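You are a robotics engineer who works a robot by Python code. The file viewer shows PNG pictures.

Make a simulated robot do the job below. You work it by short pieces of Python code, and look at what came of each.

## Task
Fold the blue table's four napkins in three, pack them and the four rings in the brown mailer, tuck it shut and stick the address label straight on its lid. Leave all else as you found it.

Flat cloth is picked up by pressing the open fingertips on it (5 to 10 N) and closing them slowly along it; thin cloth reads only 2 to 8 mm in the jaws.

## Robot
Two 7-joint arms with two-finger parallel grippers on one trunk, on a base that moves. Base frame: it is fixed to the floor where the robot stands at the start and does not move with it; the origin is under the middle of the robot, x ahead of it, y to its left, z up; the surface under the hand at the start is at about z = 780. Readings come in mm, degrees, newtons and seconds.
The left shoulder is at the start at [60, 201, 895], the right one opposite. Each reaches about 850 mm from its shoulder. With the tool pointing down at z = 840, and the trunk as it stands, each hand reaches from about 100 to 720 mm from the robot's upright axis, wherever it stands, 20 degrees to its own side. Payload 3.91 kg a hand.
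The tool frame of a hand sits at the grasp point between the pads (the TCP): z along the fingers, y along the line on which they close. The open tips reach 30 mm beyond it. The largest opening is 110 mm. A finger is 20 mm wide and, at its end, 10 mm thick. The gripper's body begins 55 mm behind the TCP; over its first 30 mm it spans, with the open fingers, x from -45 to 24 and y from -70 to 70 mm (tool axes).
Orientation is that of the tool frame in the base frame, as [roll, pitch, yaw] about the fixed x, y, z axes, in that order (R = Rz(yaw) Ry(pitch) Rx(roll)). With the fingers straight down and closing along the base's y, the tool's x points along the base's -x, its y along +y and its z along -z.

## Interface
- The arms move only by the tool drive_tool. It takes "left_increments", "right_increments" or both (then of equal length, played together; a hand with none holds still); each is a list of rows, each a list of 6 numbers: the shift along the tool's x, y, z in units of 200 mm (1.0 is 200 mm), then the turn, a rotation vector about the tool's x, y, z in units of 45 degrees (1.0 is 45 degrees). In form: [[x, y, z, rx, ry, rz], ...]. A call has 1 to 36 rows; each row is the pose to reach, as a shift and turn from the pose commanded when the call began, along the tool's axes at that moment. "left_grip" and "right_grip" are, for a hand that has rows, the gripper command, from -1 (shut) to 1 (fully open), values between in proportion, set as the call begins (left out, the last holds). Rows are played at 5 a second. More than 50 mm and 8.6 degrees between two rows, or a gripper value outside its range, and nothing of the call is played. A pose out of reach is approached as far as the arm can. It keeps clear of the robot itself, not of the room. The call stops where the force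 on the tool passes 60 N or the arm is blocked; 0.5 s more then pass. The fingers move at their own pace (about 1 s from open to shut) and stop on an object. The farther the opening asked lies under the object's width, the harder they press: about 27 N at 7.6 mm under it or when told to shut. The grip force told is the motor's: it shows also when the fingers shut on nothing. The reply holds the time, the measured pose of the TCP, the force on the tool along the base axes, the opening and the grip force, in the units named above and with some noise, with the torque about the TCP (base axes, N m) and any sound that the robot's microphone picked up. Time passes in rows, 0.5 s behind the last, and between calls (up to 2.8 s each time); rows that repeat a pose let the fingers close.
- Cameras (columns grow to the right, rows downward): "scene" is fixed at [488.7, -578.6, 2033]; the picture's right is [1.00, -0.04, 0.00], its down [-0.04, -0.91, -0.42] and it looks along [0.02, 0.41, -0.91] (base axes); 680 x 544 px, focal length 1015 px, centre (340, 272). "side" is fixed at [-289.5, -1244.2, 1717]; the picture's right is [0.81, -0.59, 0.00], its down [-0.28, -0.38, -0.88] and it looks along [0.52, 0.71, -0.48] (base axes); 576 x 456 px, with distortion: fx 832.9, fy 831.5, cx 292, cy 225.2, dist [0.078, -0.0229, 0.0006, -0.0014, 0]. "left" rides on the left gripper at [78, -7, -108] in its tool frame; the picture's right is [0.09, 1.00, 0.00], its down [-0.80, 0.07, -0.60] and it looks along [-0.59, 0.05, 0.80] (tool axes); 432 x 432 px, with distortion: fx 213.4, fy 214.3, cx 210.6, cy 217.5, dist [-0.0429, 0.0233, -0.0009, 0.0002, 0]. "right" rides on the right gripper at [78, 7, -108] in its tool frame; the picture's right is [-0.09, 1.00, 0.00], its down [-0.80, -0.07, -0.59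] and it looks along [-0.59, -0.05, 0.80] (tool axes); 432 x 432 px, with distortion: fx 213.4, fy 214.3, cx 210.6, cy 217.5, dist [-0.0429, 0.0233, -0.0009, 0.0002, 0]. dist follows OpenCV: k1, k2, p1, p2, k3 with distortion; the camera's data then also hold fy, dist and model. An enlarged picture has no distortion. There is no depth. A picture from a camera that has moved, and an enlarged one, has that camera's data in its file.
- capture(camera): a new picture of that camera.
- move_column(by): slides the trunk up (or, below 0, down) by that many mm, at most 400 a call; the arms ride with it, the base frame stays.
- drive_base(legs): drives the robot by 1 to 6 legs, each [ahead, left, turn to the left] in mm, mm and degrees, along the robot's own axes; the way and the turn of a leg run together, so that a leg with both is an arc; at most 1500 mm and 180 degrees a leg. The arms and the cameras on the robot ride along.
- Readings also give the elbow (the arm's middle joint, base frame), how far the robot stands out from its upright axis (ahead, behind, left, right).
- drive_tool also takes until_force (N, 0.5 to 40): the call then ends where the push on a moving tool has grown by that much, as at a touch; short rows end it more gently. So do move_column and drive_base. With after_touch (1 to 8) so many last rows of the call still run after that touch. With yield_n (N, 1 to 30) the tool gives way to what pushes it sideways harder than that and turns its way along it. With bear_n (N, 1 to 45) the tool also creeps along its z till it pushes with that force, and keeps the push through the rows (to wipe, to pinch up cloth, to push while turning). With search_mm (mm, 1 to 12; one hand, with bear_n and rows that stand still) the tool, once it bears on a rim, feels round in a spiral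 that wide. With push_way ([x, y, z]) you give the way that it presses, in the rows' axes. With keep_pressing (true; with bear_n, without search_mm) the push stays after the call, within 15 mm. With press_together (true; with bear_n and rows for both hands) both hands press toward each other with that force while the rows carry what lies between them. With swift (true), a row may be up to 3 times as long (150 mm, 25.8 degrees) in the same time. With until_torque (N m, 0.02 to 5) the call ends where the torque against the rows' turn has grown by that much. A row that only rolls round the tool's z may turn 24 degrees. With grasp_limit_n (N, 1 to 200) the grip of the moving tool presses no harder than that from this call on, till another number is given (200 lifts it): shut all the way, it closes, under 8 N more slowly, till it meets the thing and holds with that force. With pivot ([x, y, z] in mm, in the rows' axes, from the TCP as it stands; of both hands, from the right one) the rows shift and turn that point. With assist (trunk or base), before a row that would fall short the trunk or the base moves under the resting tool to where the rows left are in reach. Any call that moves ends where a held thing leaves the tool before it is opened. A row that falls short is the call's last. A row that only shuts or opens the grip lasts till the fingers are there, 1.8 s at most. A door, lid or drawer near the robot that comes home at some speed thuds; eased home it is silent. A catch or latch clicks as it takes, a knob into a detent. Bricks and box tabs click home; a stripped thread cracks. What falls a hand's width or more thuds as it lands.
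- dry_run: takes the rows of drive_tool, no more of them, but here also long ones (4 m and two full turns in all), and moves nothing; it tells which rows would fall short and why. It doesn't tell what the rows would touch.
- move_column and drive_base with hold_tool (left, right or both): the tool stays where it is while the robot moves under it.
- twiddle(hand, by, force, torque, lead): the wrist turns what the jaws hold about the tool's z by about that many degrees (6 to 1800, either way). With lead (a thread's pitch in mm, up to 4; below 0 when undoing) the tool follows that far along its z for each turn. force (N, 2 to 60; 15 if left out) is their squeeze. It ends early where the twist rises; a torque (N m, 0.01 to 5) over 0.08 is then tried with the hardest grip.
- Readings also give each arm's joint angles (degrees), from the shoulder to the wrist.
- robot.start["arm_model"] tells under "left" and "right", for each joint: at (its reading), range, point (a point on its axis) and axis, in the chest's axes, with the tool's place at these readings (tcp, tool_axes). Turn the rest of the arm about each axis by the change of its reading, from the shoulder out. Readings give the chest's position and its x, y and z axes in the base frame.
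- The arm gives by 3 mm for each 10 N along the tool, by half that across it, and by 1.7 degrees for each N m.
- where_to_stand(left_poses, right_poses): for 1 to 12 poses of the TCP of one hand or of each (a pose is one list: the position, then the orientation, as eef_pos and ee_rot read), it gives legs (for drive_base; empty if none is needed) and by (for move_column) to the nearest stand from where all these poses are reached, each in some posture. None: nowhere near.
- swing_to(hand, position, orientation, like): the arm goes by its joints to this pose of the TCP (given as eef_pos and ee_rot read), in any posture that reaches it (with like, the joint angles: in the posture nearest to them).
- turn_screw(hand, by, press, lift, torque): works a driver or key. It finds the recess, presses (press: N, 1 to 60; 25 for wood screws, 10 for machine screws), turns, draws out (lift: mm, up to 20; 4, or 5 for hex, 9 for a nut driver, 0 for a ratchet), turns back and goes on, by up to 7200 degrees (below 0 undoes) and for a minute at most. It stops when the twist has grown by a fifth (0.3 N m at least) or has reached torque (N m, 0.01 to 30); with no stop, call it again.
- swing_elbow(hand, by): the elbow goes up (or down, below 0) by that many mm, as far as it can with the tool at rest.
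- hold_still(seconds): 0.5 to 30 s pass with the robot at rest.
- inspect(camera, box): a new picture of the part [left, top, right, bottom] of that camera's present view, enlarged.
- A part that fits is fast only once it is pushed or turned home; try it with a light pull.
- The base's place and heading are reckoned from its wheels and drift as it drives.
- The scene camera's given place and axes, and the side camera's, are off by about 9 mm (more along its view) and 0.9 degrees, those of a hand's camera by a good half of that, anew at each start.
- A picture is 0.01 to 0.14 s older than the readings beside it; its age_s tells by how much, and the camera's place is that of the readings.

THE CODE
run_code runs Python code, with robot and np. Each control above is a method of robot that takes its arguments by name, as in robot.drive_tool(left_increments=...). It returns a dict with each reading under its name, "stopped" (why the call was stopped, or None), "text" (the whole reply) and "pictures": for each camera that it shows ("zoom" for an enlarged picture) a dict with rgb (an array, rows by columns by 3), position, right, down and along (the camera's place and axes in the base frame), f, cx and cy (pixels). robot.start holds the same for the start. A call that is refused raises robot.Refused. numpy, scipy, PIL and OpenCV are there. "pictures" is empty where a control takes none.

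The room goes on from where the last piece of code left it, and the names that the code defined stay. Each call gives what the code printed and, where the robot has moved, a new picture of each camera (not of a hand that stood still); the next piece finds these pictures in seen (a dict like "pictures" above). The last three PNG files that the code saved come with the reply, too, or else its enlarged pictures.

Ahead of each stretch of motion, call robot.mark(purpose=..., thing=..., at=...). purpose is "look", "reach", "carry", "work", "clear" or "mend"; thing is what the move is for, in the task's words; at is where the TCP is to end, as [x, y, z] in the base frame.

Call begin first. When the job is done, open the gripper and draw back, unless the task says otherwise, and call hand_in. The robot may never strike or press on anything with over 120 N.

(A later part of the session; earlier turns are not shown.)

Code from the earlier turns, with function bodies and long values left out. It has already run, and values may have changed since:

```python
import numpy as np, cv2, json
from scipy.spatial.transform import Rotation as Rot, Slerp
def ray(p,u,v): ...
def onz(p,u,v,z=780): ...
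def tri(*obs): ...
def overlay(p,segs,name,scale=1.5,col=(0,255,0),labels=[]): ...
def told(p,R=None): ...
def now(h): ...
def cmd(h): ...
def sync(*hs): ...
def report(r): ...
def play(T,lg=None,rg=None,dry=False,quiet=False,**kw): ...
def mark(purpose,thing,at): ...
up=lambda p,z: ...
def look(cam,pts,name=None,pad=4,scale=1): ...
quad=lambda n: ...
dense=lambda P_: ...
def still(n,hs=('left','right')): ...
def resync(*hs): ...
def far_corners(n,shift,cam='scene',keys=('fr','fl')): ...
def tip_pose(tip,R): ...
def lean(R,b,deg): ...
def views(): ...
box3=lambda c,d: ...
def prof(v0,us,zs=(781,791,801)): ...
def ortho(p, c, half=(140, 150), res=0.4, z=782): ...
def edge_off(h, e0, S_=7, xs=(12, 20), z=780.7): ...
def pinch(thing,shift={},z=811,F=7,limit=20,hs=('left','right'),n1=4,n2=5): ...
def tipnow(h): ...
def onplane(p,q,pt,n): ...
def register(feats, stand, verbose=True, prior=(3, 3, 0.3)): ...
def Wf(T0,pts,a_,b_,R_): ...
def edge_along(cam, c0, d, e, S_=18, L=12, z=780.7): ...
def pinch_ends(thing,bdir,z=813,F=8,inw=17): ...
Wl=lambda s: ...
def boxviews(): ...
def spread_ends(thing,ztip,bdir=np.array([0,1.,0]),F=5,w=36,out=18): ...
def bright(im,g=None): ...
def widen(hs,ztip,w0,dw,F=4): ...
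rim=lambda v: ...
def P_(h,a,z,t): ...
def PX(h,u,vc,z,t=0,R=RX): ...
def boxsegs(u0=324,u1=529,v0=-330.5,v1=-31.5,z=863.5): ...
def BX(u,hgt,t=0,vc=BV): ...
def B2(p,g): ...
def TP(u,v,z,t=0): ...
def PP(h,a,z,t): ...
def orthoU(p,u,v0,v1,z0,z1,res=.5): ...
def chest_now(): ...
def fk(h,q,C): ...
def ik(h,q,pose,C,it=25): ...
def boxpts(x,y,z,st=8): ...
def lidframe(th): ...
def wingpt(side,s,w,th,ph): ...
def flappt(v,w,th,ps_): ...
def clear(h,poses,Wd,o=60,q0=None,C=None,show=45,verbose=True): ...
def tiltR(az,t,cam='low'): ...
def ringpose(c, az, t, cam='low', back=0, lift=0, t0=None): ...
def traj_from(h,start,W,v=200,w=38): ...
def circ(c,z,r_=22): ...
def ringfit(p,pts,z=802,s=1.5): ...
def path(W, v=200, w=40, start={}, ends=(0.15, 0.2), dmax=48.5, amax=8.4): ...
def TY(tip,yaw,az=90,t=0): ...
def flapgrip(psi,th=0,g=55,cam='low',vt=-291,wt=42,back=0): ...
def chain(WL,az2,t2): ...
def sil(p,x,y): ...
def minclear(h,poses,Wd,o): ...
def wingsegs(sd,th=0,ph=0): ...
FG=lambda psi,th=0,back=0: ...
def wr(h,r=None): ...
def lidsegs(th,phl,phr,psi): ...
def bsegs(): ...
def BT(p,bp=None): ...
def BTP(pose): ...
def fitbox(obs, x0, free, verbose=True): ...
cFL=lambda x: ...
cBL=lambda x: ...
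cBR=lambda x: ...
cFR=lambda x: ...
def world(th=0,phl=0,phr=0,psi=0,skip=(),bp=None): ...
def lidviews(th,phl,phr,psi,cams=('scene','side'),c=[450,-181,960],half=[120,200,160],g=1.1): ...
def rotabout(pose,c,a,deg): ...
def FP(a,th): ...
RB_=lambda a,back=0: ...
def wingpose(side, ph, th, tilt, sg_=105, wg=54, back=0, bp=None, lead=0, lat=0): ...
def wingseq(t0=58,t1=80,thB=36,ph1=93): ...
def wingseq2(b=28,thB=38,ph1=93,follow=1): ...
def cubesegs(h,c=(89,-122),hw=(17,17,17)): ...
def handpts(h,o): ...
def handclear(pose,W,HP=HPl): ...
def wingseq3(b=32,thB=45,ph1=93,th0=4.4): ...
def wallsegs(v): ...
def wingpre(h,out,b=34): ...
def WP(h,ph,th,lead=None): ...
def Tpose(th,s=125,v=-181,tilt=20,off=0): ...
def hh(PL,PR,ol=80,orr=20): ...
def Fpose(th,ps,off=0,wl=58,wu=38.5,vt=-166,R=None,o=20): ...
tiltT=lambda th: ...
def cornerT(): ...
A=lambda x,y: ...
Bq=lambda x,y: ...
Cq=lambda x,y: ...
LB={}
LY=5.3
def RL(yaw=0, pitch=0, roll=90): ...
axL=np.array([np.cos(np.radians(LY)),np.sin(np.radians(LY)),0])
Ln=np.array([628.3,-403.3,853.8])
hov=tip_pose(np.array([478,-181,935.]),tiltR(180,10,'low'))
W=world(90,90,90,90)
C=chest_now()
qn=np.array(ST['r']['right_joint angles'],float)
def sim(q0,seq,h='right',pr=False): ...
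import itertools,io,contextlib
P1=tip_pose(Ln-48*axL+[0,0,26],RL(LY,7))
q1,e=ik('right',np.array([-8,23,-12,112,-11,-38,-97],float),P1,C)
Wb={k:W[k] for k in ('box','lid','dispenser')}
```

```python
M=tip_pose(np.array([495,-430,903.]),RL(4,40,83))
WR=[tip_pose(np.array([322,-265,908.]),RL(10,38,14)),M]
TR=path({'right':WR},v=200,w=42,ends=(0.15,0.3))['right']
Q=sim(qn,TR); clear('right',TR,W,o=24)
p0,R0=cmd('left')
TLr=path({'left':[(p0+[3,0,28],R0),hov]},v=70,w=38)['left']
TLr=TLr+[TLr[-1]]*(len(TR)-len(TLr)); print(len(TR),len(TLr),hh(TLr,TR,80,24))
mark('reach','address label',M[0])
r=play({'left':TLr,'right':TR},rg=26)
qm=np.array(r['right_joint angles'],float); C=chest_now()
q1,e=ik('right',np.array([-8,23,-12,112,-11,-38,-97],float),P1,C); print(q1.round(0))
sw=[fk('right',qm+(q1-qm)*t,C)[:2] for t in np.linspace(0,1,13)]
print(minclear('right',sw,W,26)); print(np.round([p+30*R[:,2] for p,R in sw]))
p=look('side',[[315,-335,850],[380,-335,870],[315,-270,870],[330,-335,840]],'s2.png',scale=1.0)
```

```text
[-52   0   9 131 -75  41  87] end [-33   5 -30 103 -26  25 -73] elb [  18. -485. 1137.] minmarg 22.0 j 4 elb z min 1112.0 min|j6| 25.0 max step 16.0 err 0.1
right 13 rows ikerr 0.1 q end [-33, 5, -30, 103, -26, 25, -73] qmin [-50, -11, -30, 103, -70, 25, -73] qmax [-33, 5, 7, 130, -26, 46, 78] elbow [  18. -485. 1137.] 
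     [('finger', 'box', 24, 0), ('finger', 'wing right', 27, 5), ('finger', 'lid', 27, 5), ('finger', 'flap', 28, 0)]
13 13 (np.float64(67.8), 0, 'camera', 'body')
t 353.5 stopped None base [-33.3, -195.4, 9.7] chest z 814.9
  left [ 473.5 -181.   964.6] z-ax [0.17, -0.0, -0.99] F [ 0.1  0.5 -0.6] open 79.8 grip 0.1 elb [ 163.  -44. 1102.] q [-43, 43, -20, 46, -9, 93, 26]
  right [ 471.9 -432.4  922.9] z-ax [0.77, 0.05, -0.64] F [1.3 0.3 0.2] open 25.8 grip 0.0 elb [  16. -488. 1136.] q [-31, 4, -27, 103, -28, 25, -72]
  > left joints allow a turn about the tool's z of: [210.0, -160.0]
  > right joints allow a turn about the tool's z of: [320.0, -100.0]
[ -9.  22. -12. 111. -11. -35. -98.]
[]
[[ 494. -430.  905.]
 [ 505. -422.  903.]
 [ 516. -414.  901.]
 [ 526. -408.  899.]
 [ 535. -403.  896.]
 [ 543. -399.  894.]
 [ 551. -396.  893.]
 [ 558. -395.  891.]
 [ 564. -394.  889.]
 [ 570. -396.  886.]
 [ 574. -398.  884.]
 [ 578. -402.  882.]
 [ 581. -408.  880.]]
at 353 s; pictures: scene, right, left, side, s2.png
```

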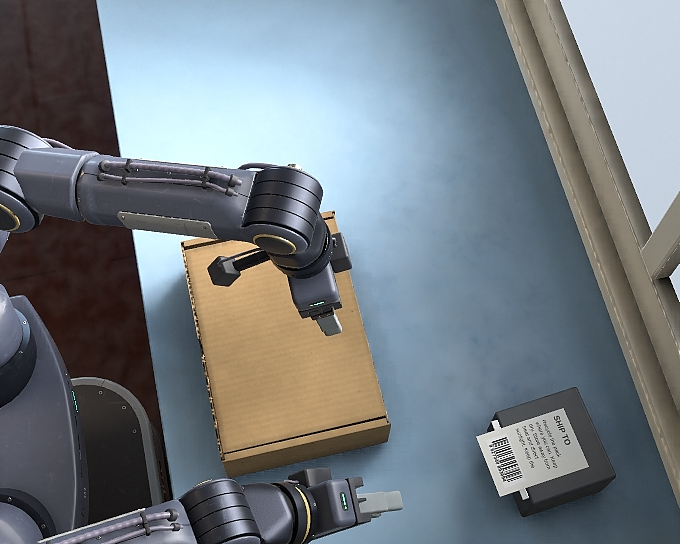

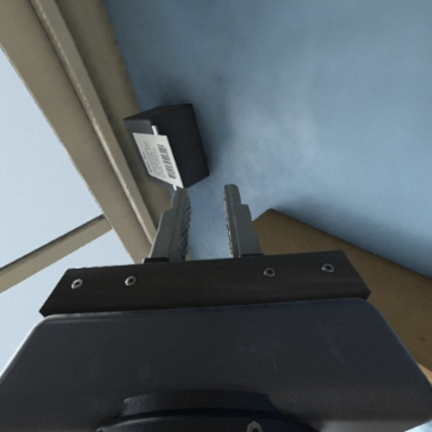

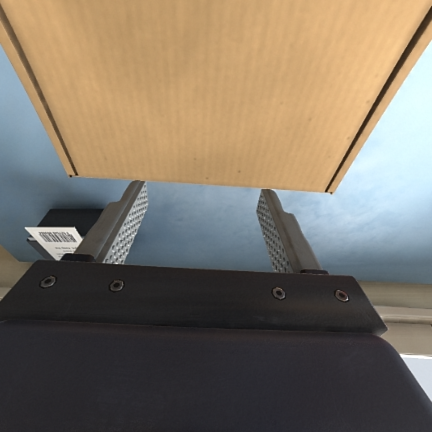

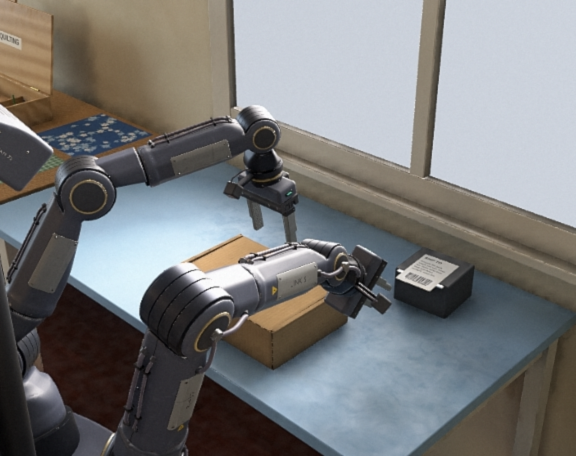

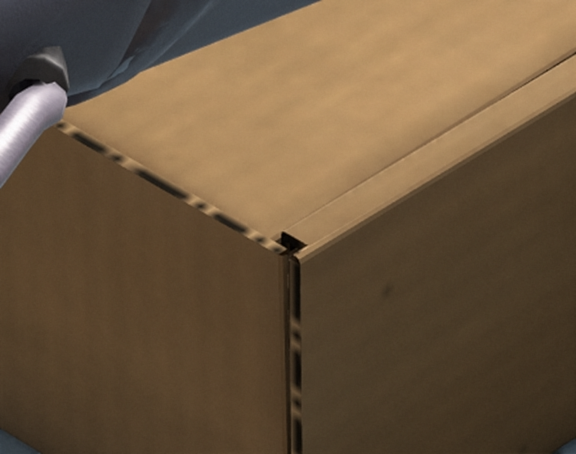

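```python
tgt=told(*P1)
mark('reach','address label',P1[0])
r=robot.swing_to(hand='right',position=tgt[0].tolist(),orientation=Rot.from_matrix(tgt[1]).as_euler('xyz',degrees=True).tolist(),like=q1.round(1).tolist())
report(r); sync('right')
print(tipnow('right'),now('right')[1],wr('right'))
pz=look('right',[LB['NL'][0],LB['NR'][0],LB['FL'][0],LB['FR'][0],tipnow('right')+[0,0,25],tipnow('right')-[20,0,35]],None)
overlay(pz,[[LB[a][0],LB[b][0]] for a,b in (('NL','NR'),('NR','FR'),('FR','FL'),('FL','NL'))],'r1.png',scale=2)
```

```text
t 356.1 stopped None base [-33.3, -195.4, 9.7] chest z 814.9
  left [ 473.6 -180.9  964.6] z-ax [0.17, -0.0, -0.99] F [ 0.2  0.6 -0.5] open 79.8 grip 0.0 elb [ 163.  -44. 1102.] q [-43, 43, -20, 46, -9, 93, 26]
  right [ 551.1 -410.4  884. ] z-ax [0.99, 0.09, -0.12] F [1.9 0.3 0.4] open 25.8 grip 0.0 elb [ 117. -474. 1117.] q [-9, 22, -13, 111, -10, -35, -98]
[ 580.8 -407.7  880.3] [[ 0.1 -0.1  1. ]
 [-1.  -0.   0.1]
 [ 0.  -1.  -0.1]] ([1.88, 0.29, 0.4], [-0.026, 0.086, -0.02])
at 356 s; pictures: scene, right, side, r1.png
```

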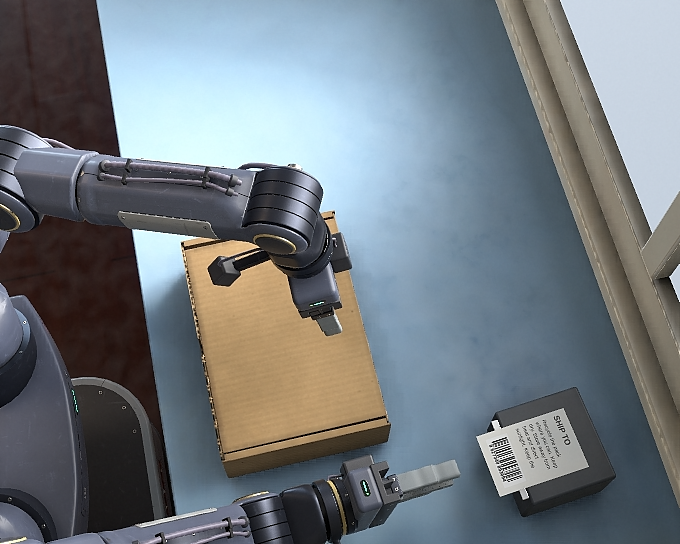

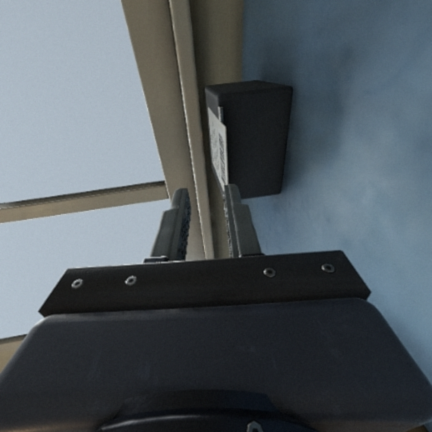

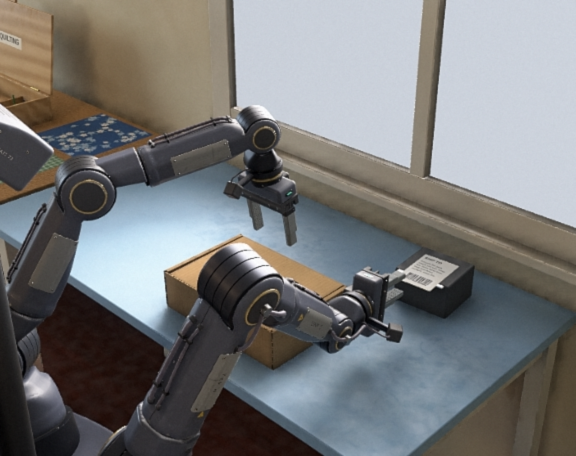

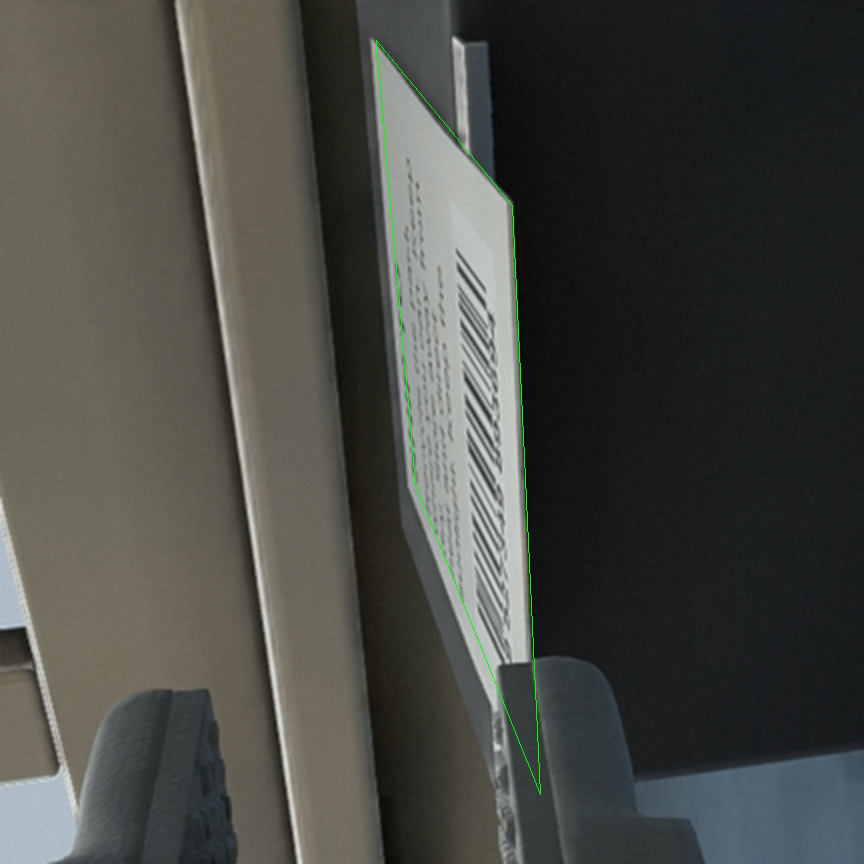

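```python
Ln=np.array([628.3,-403.3,854.0])
grip=tip_pose(Ln+18.5*axL,RL(LY,0.5))
TR=path({'right':[tip_pose(Ln-20*axL+[0,0,3],RL(LY,1.5)),tip_pose(Ln+0*axL,RL(LY,0.5)),grip]},v=75,w=30,ends=(0.3,0.1))['right']
print(np.round([p+30*R[:,2] for p,R in TR],1))
clear('right',TR,W,o=26)
mark('reach','address label',grip[0])
r=play({'right':TR})
print(tipnow('right'),wr('right'))
pz=look('right',[LB['NL'][0],LB['NR'][0],LB['FL'][0],LB['FR'][0],tipnow('right')+[0,0,30],tipnow('right')-[30,0,30]],'r1.png',scale=2)
p=look('scene',[[560,-345,854],[780,-320,854],[560,-465,790],[780,-460,790]],'s1.png',scale=1.3)
```

```text
[[ 584.2 -407.4  876.6]
 [ 589.4 -406.9  870.7]
 [ 596.  -406.3  864.3]
 [ 603.8 -405.6  858.9]
 [ 613.8 -404.6  855.7]
 [ 627.7 -403.4  854. ]
 [ 639.5 -402.3  854. ]
 [ 646.7 -401.6  854. ]]
right 8 rows ikerr 0.2 q end [-5, 37, -11, 99, -13, -45, -95] qmin [-8, 23, -12, 99, -13, -47, -97] qmax [-5, 37, -11, 111, -11, -37, -95] elbow [ 195. -461. 1076.] 
     [('finger', 'dispenser', 4, 7), ('body', 'table', 19, 6), ('wrist', 'box', 31, 7), ('forearm', 'table', 32, 6), ('wrist', 'table', 32, 5), ('link', 'table', 35, 6), ('body', 'box', 37, 6), ('wrist', 'wing right', 42, 7), ('wrist', 'lid', 42, 7), ('link', 'box', 43, 7), ('finger', 'table', 44, 6)]
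t 358.1 stopped None base [-33.3, -195.4, 9.7] chest z 814.9
  left [ 473.6 -180.9  964.6] z-ax [0.17, -0.0, -0.99] F [-0.   0.4 -0.5] open 79.8 grip 0.1 elb [ 163.  -44. 1102.] q [-43, 43, -20, 46, -9, 93, 26]
  right [ 617.1 -404.3  853.9] z-ax [1.0, 0.09, -0.01] F [2.  0.3 0.8] open 25.8 grip 0.1 elb [ 193. -459. 1078.] q [-6, 36, -12, 99, -12, -44, -95]
  > right joints allow a turn about the tool's z of: [360.0, -200.0]
[ 646.7 -401.6  854. ] ([1.97, 0.27, 0.8], [-0.031, 0.117, 0.0])
at 358 s; pictures: scene, right, side, r1.png, s1.png
```

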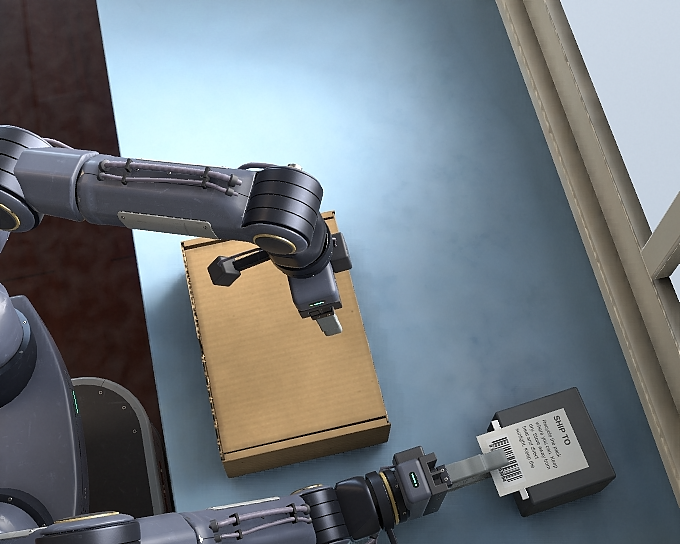

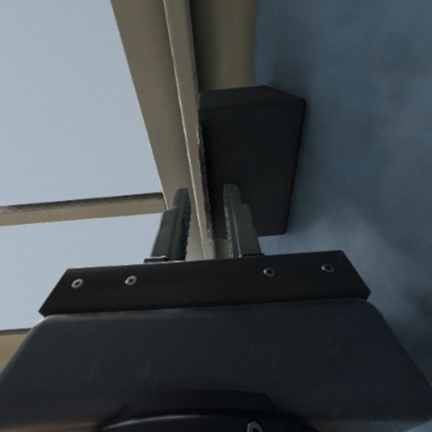

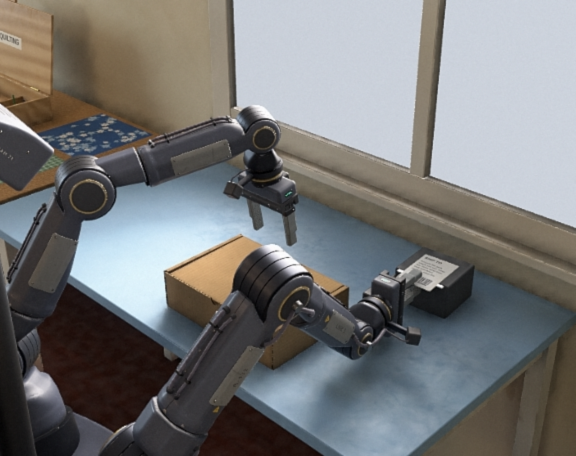

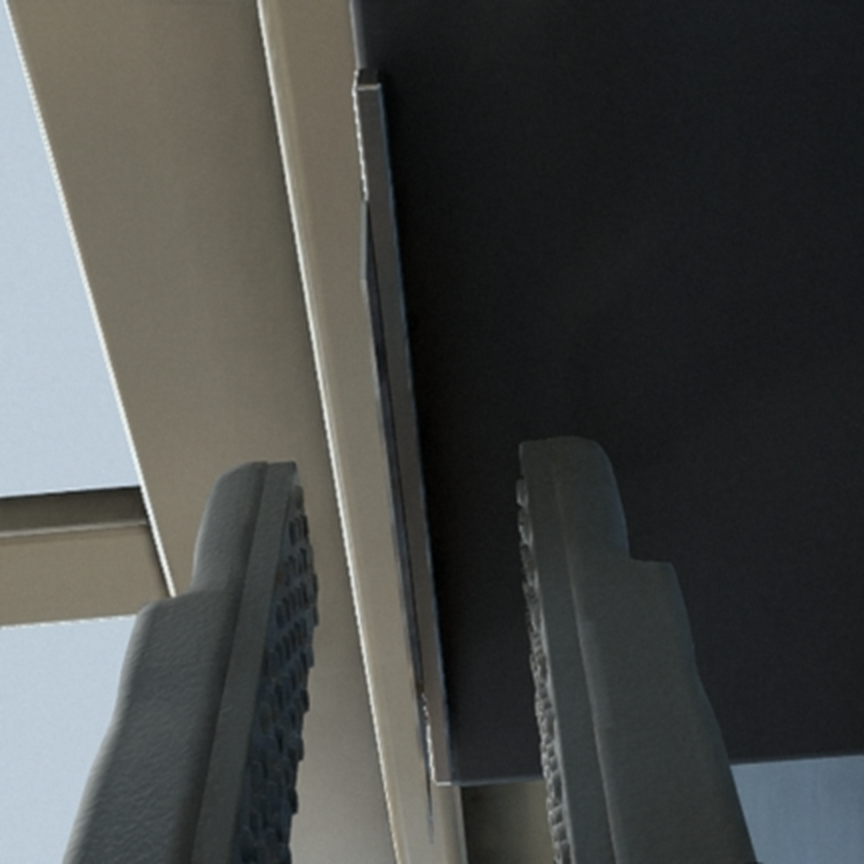

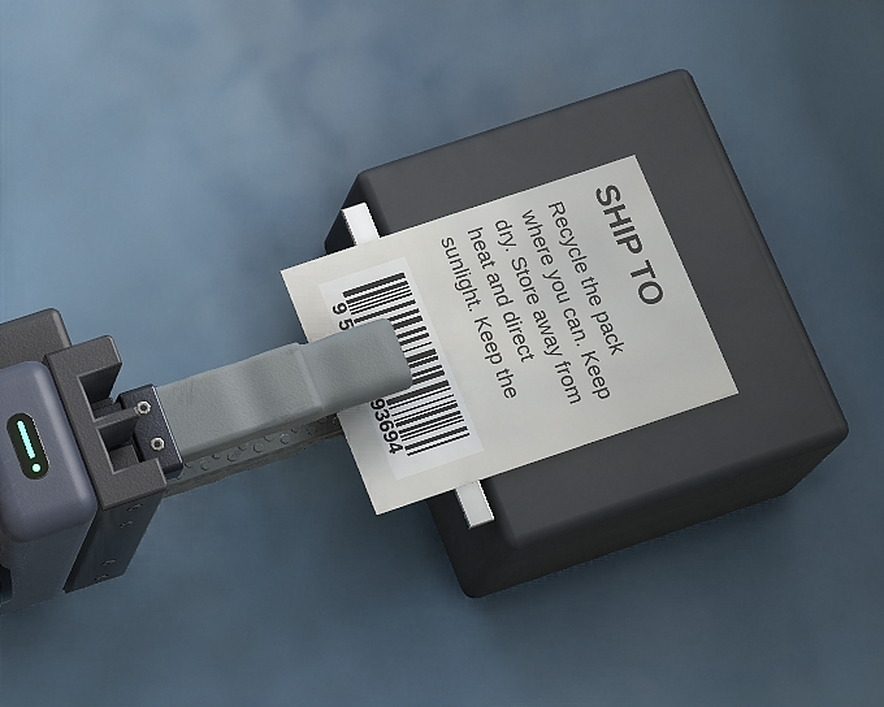

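```python
def zat(p,px,py,X):
    o,d=ray(p,px,py); t=((np.array(X)-o)[:2]@d[:2])/(d[:2]@d[:2]); return o+t*d
pt,Rt=now('right')
print('NR',zat(pz,363/2,285/2,LB['NR'][0]),'NL',zat(pz,431/2,842/2,LB['NL'][0]))
for px,py,s in ((298,464,-1),(520,442,1)):
    X=pt+Rt@np.array([10,s*12.9,30]); print(X,zat(pz,px/2,py/2,X))
```

```text
NR [ 631.6 -440.9  854.9] NL [ 624.1 -364.7  854.9]
[ 648.  -411.4  866.4] [ 647.3 -410.3  866.9]
[ 647.7 -411.5  840.7] [ 647.3 -410.8  839.5]
at 358 s; pictures: none, as the robot has not moved
```

```python
p0,R0=cmd('right'); g=(p0+[0,0,1.5],R0)
mark('reach','address label',g[0])
r=play({'right':[g]*4},rg=0)
print(wr('right'))
far=np.array([741.7,-392.7,855.0]); axis=np.cross([0,0,1.],axL)
rows_=[rotabout(g,far,axis,a) for a in (1,2.5,4.5,6.5,8.5)]
print(np.round([p+30*R[:,2] for p,R in rows_],1), rows_[-1][1][:,2])
```

```text
t 359.6 stopped None base [-33.3, -195.4, 9.7] chest z 814.9
  left [ 473.5 -180.9  964.7] z-ax [0.17, -0.0, -0.99] F [ 0.1  0.6 -0.4] open 79.8 grip 0.1 elb [ 163.  -44. 1102.] q [-43, 43, -20, 46, -9, 93, 26]
  right [ 616.9 -404.4  856.1] z-ax [1.0, 0.09, -0.01] F [ 2.6 -0.2  2.6] open 0.3 grip 13.9 elb [ 192. -460. 1078.] q [-6, 36, -12, 99, -13, -44, -94]
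  > right joints allow a turn about the tool's z of: [360.0, -200.0]
([2.6, -0.24, 2.6], [-0.02, 0.003, 0.18])
[[ 646.7 -401.6  857.2]
 [ 646.8 -401.6  859.7]
 [ 647.1 -401.6  863. ]
 [ 647.4 -401.5  866.3]
 [ 647.8 -401.5  869.6]] [ 1.   0.1 -0.2]
at 360 s; pictures: scene, right, side
```

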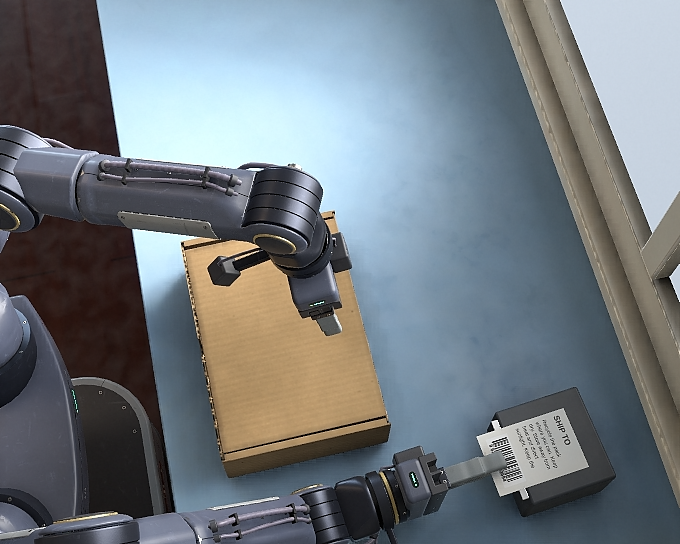

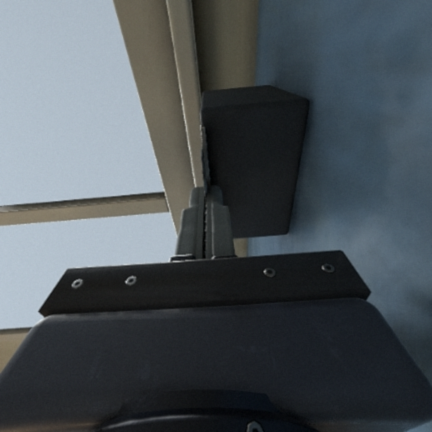

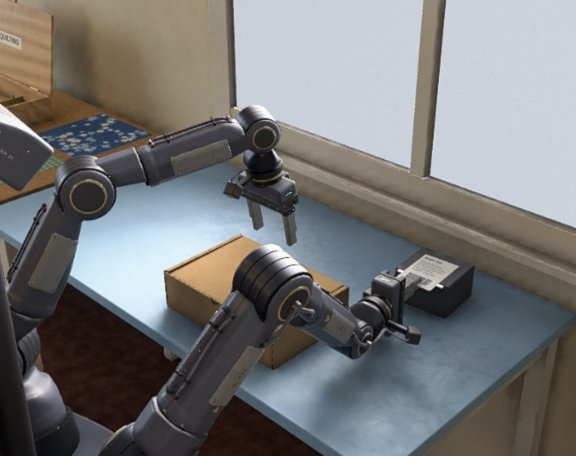

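```python
rows_=[rotabout((g[0]+[0,0,dz],g[1]),far+[0,0,dz],axis,a) for a,dz in ((0.7,0.8),(1.8,1.3),(3.2,2),(4.8,3.5),(6.2,6),(7.2,10))]
mark('work','address label',rows_[-1][0])
r=play({'right':rows_},until_force=9)
print(wr('right'), r['text'].split('chest axes')[-1])
pz=look('right',[LB['NL'][0],LB['NR'][0],LB['FL'][0],LB['FR'][0],tipnow('right')+[0,0,30],tipnow('right')-[30,0,30]],'r1.png',scale=2)
pa=look('scene',[[560,-345,854],[780,-320,854],[560,-465,790],[780,-460,790]],'s1.png',scale=1.6)
pb=look('side',[[600,-345,884],[780,-330,884],[600,-465,820],[780,-460,820]],'s2.png',scale=1.8)
```

```text
t 361.3 stopped None base [-33.3, -195.4, 9.7] chest z 814.9
  left [ 473.5 -180.9  964.7] z-ax [0.17, -0.0, -0.99] F [ 0.1  0.6 -0.4] open 79.8 grip 0.0 elb [ 163.  -44. 1102.] q [-43, 43, -20, 46, -9, 93, 26]
  right [ 617.8 -403.9  881.2] z-ax [0.99, 0.09, -0.14] F [2.1 0.  0.5] open 0.3 grip 13.7 elb [ 166. -459. 1096.] q [-9, 31, -12, 97, -10, -29, -95]
  > right joints allow a turn about the tool's z of: [360.0, -210.0]
([2.14, 0.04, 0.5], [-0.013, 0.104, 0.03]) : [[0.9864, 0.1645, -0.0022], [-0.1645, 0.9864, 0.0006], [0.0022, -0.0002, 1.0]]
at 361 s; pictures: scene, right, side, r1.png, s1.png, s2.png
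```

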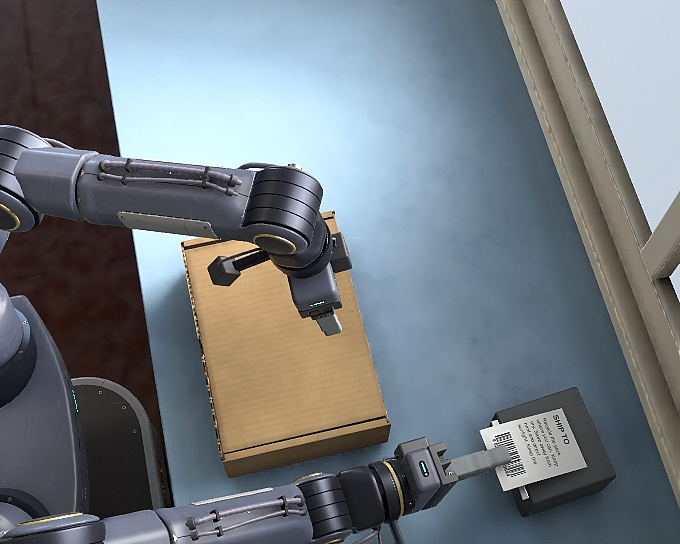

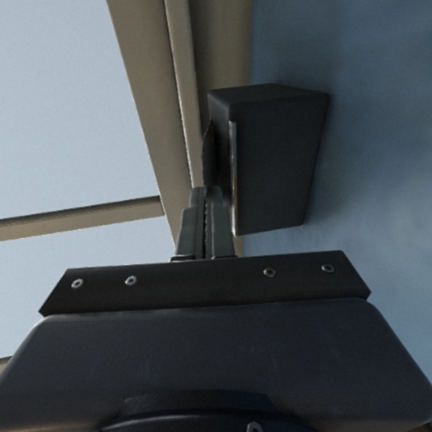

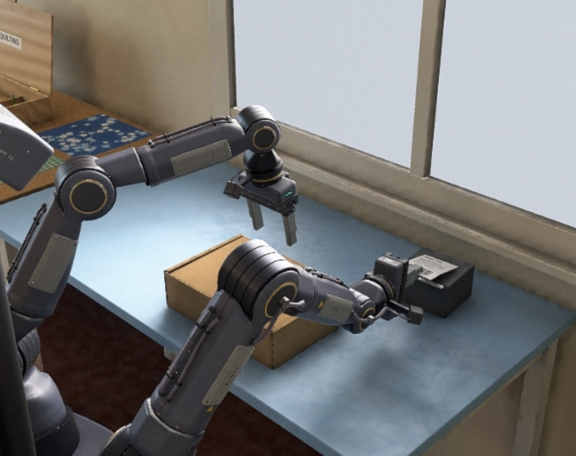

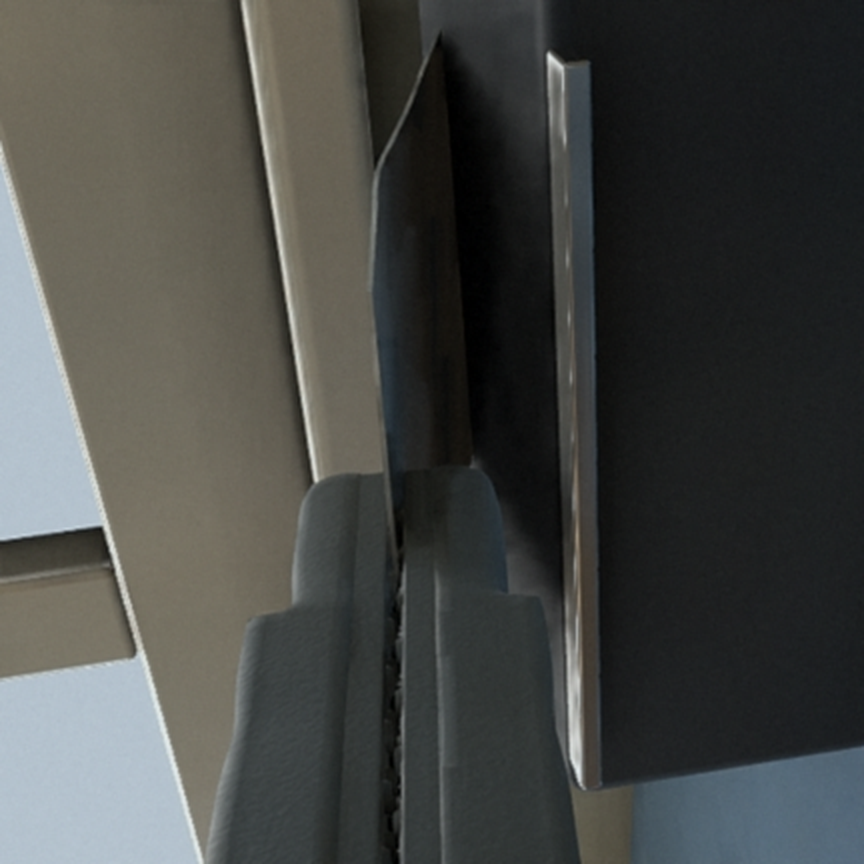

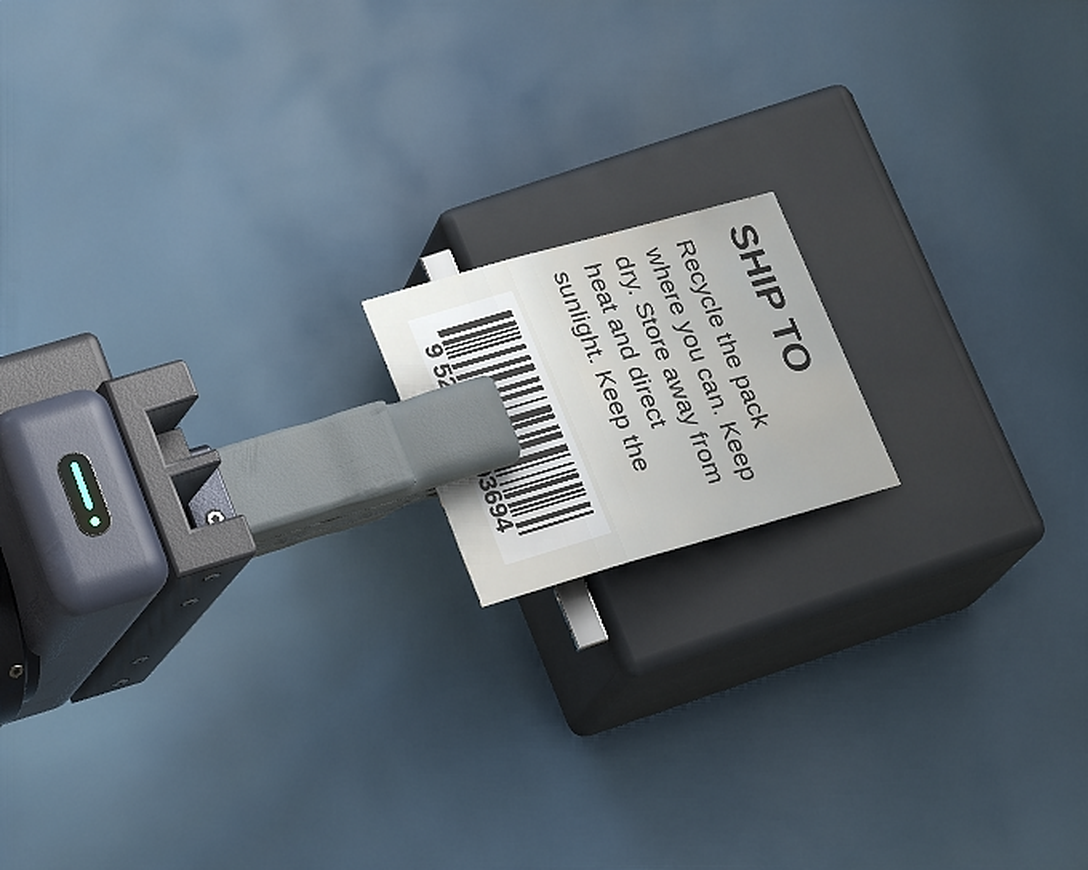

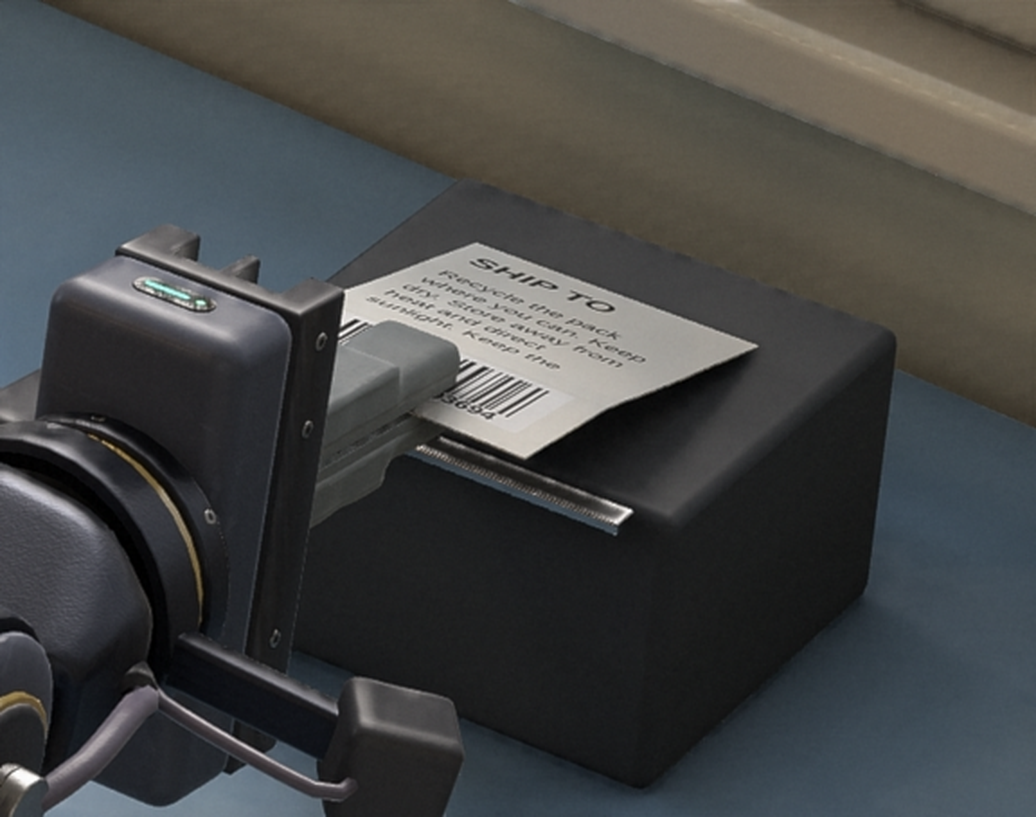

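```python
TR=path({'right':[tip_pose(np.array([646,-401.6,900.]),RL(LY,6)),tip_pose(np.array([625,-398,928.]),RL(4,4))]},v=45,w=30,ends=(0.4,0.6))['right']
print(np.round([p+30*R[:,2] for p,R in TR],1)); C=chest_now(); sim(np.array(r['right_joint angles'],float),TR)
mark('carry','address label',TR[-1][0])
r=play({'right':TR},until_force=6)
print(wr('right'),tipnow('right'))
tp=tipnow('right')
pz=look('right',[tp+[100,45,10],tp+[100,-45,-70],tp+[-20,-40,20],tp+[-20,40,-30]],'r1.png',scale=2)
pa=look('scene',[tp+[-40,50,0],tp+[120,50,0],tp+[-40,-50,-40],tp+[120,-50,-60]],'s1.png',scale=1.6)
pb=look('side',[tp+[-40,50,10],tp+[120,50,10],tp+[-40,-50,-40],tp+[120,-50,-70]],'s2.png',scale=1.8)
```

```text
[[ 647.4 -401.5  880.5]
 [ 647.1 -401.5  885.4]
 [ 646.8 -401.6  891. ]
 [ 646.4 -401.6  896.6]
 [ 645.8 -401.6  901.3]
 [ 643.9 -401.3  905.9]
 [ 640.8 -400.8  910.8]
 [ 636.9 -400.2  915.6]
 [ 632.9 -399.5  920. ]
 [ 629.3 -398.8  923.7]
 [ 626.4 -398.3  926.5]
 [ 625.  -398.   928. ]]
[ -9  31 -12  97 -10 -29 -95] end [ -14   25  -15  100   -5  -29 -100] elb [ 133. -458. 1114.] minmarg 52.0 j 4 elb z min 1096.0 min|j6| 28.0 max step 1.0 err 0.1
t 364.2 stopped None base [-33.3, -195.4, 9.7] chest z 814.9
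  left [ 473.5 -180.9  964.6] z-ax [0.17, -0.0, -0.99] F [ 0.2  0.5 -0.3] open 79.8 grip 0.2 elb [ 163.  -44. 1102.] q [-43, 43, -20, 46, -9, 93, 26]
  right [ 595.1 -400.1  930. ] z-ax [0.99, 0.07, -0.07] F [2.  0.4 0.6] open 0.3 grip 13.8 elb [ 130. -458. 1116.] q [-14, 25, -15, 100, -5, -29, -100]
  > right joints allow a turn about the tool's z of: [360.0, -210.0]
([1.99, 0.37, 0.6], [-0.024, 0.095, -0.04]) [ 625. -398.  928.]
at 364 s; pictures: scene, right, side, r1.png, s1.png, s2.png
```

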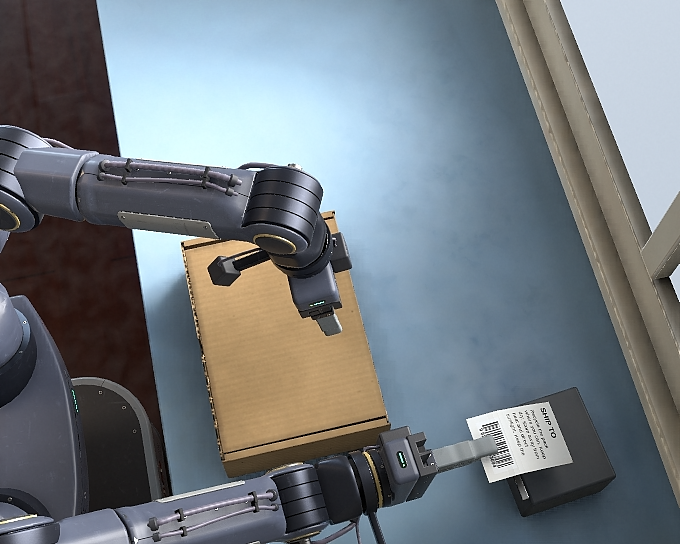

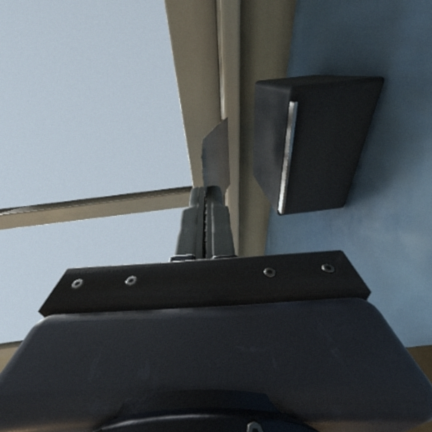

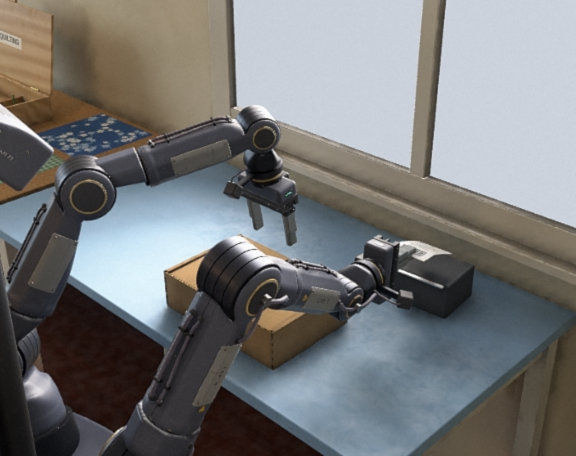

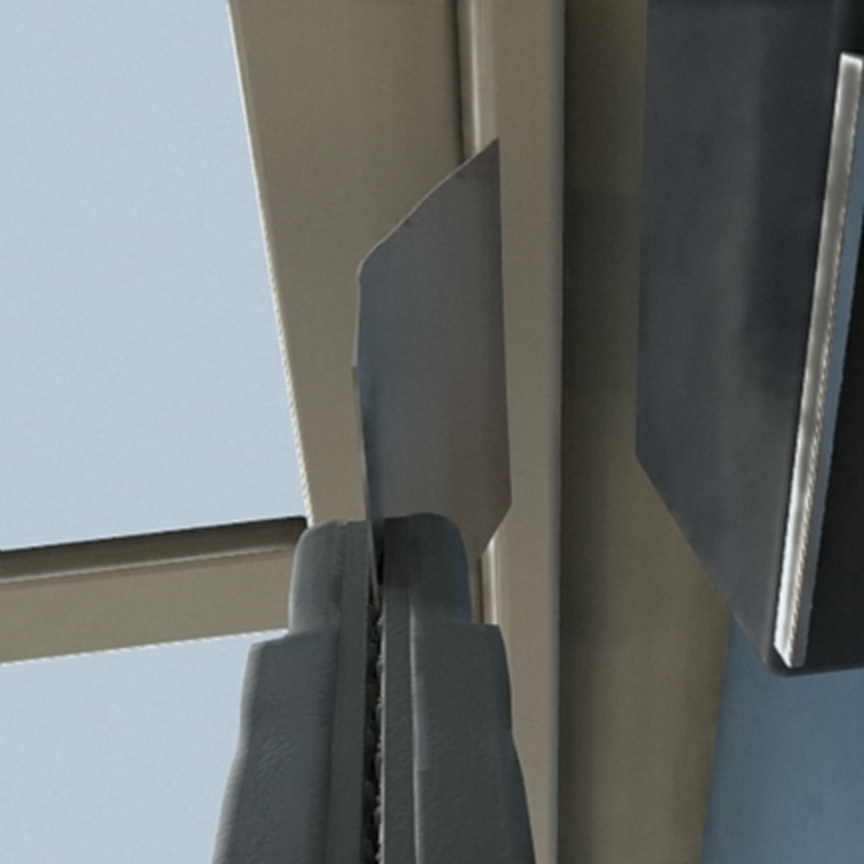

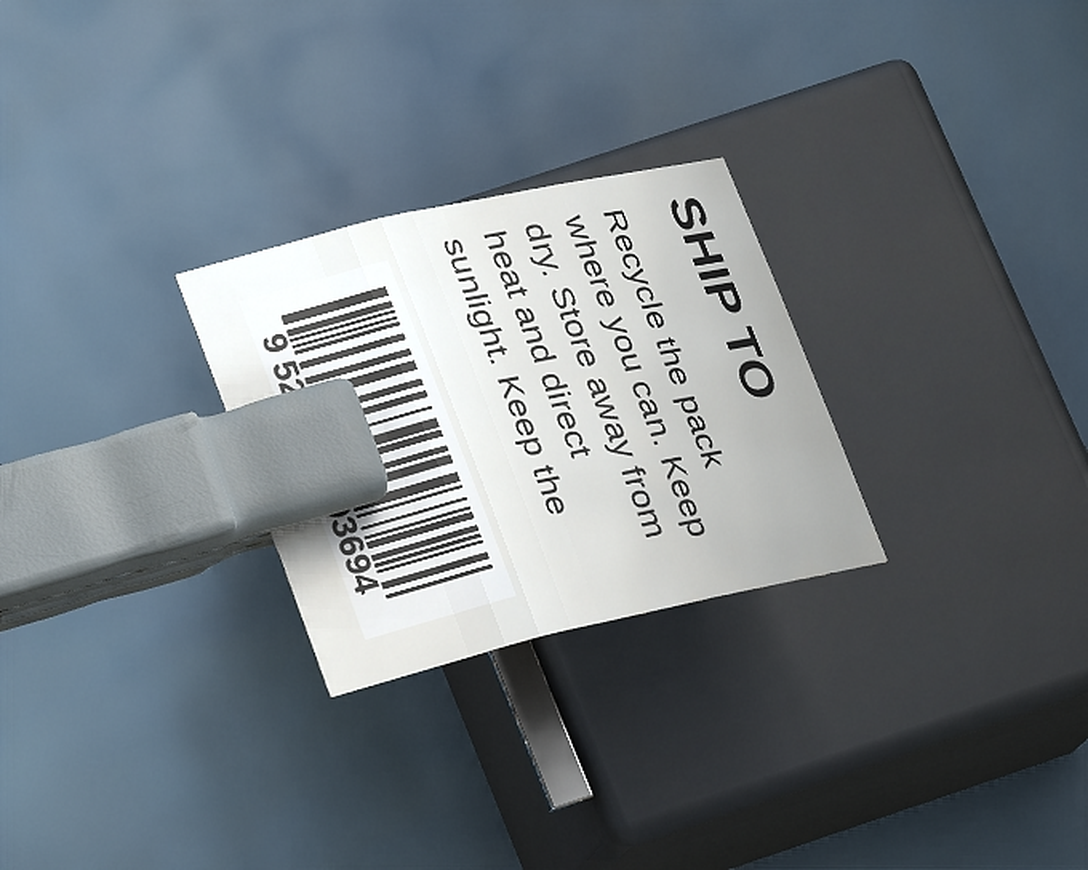

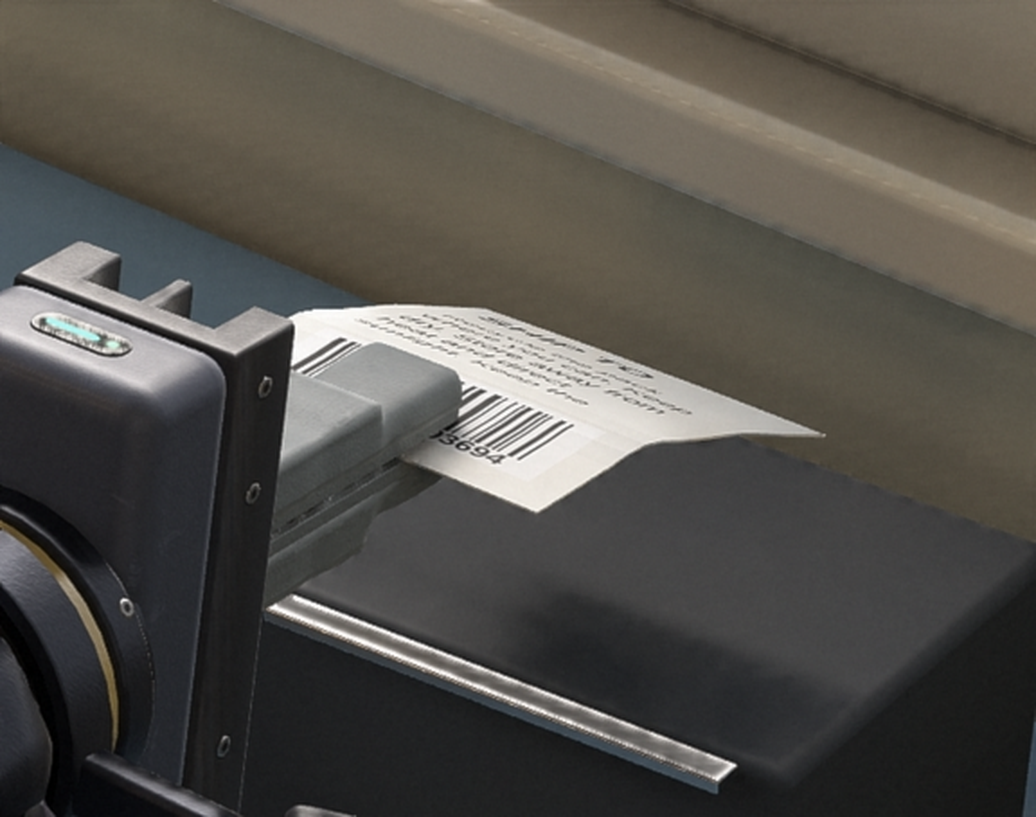

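```python
A=lambda x,y:(pa,x/1.6,y/1.6); Bq=lambda x,y:(pb,x/1.8,y/1.8); Z=lambda x,y:(pz,x/2,y/2)
NR=tri(A(331,697),Bq(537,512),Z(353,368)); FR=tri(A(886.5,561),Bq(826,435),Z(498,138)); FL=tri(A(723.5,157.5),Bq(487,308),Z(511,504))
KR=tri(A(538,636),Bq(650,443),Z(361,266))
NLp=onz(pa,175.5/1.6,273/1.6,NR[0][2])
pt,Rt=now('right')
for n_,x in (('NR',NR),('KR',KR),('FR',FR),('FL',FL),('NL',(NLp,0))): print(n_,x,'tool',(Rt.T@(x[0]-pt)).round(1))
for a,b in ((NLp,NR[0]),(FL[0],FR[0])):
    d=Rt.T@(a-b); print('edge yaw in tool',np.degrees(np.arctan2(d[2],-d[0])),np.linalg.norm(d))
d=Rt.T@(FR[0]-NR[0]); print(np.degrees(np.arctan2(d[0],d[2])))
d=FR[0]-KR[0]; print('body slope',np.degrees(np.arcsin(d[2]/np.linalg.norm(d))),np.linalg.norm(d))
# box now
pbx=look('scene',[[310,-345,864],[540,-345,864],[310,-20,864],[540,-20,864]],'s1.png',scale=1.8)
```

```text
NR (array([ 609. , -437.4,  928.2]), [0.2, 0.3, 0.3]) tool [38.2  0.9 11.4]
KR (array([ 646.8, -434.9,  925.5]), [0.2, 0.5, 0.3]) tool [38.4  0.8 49.3]
FR (array([ 716.4, -429.7,  895.8]), [0.1, 0.3, 0.2]) tool [ 38.1  25.2 121.2]
FL (array([ 711. , -353.7,  895.9]), [0.2, 0.3, 0.5]) tool [-38.   25.1 121.1]
NL (array([ 603.8, -361.4,  928.2]), 0) tool [-38.    0.9  11.6]
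edge yaw in tool 0.13725691055683972 76.19212336888324
edge yaw in tool -0.0385557216177633 76.13736023749296
-0.046246541151353654
body slope -23.0083562412804 75.85866084896753
at 364 s; pictures: s1.png
```

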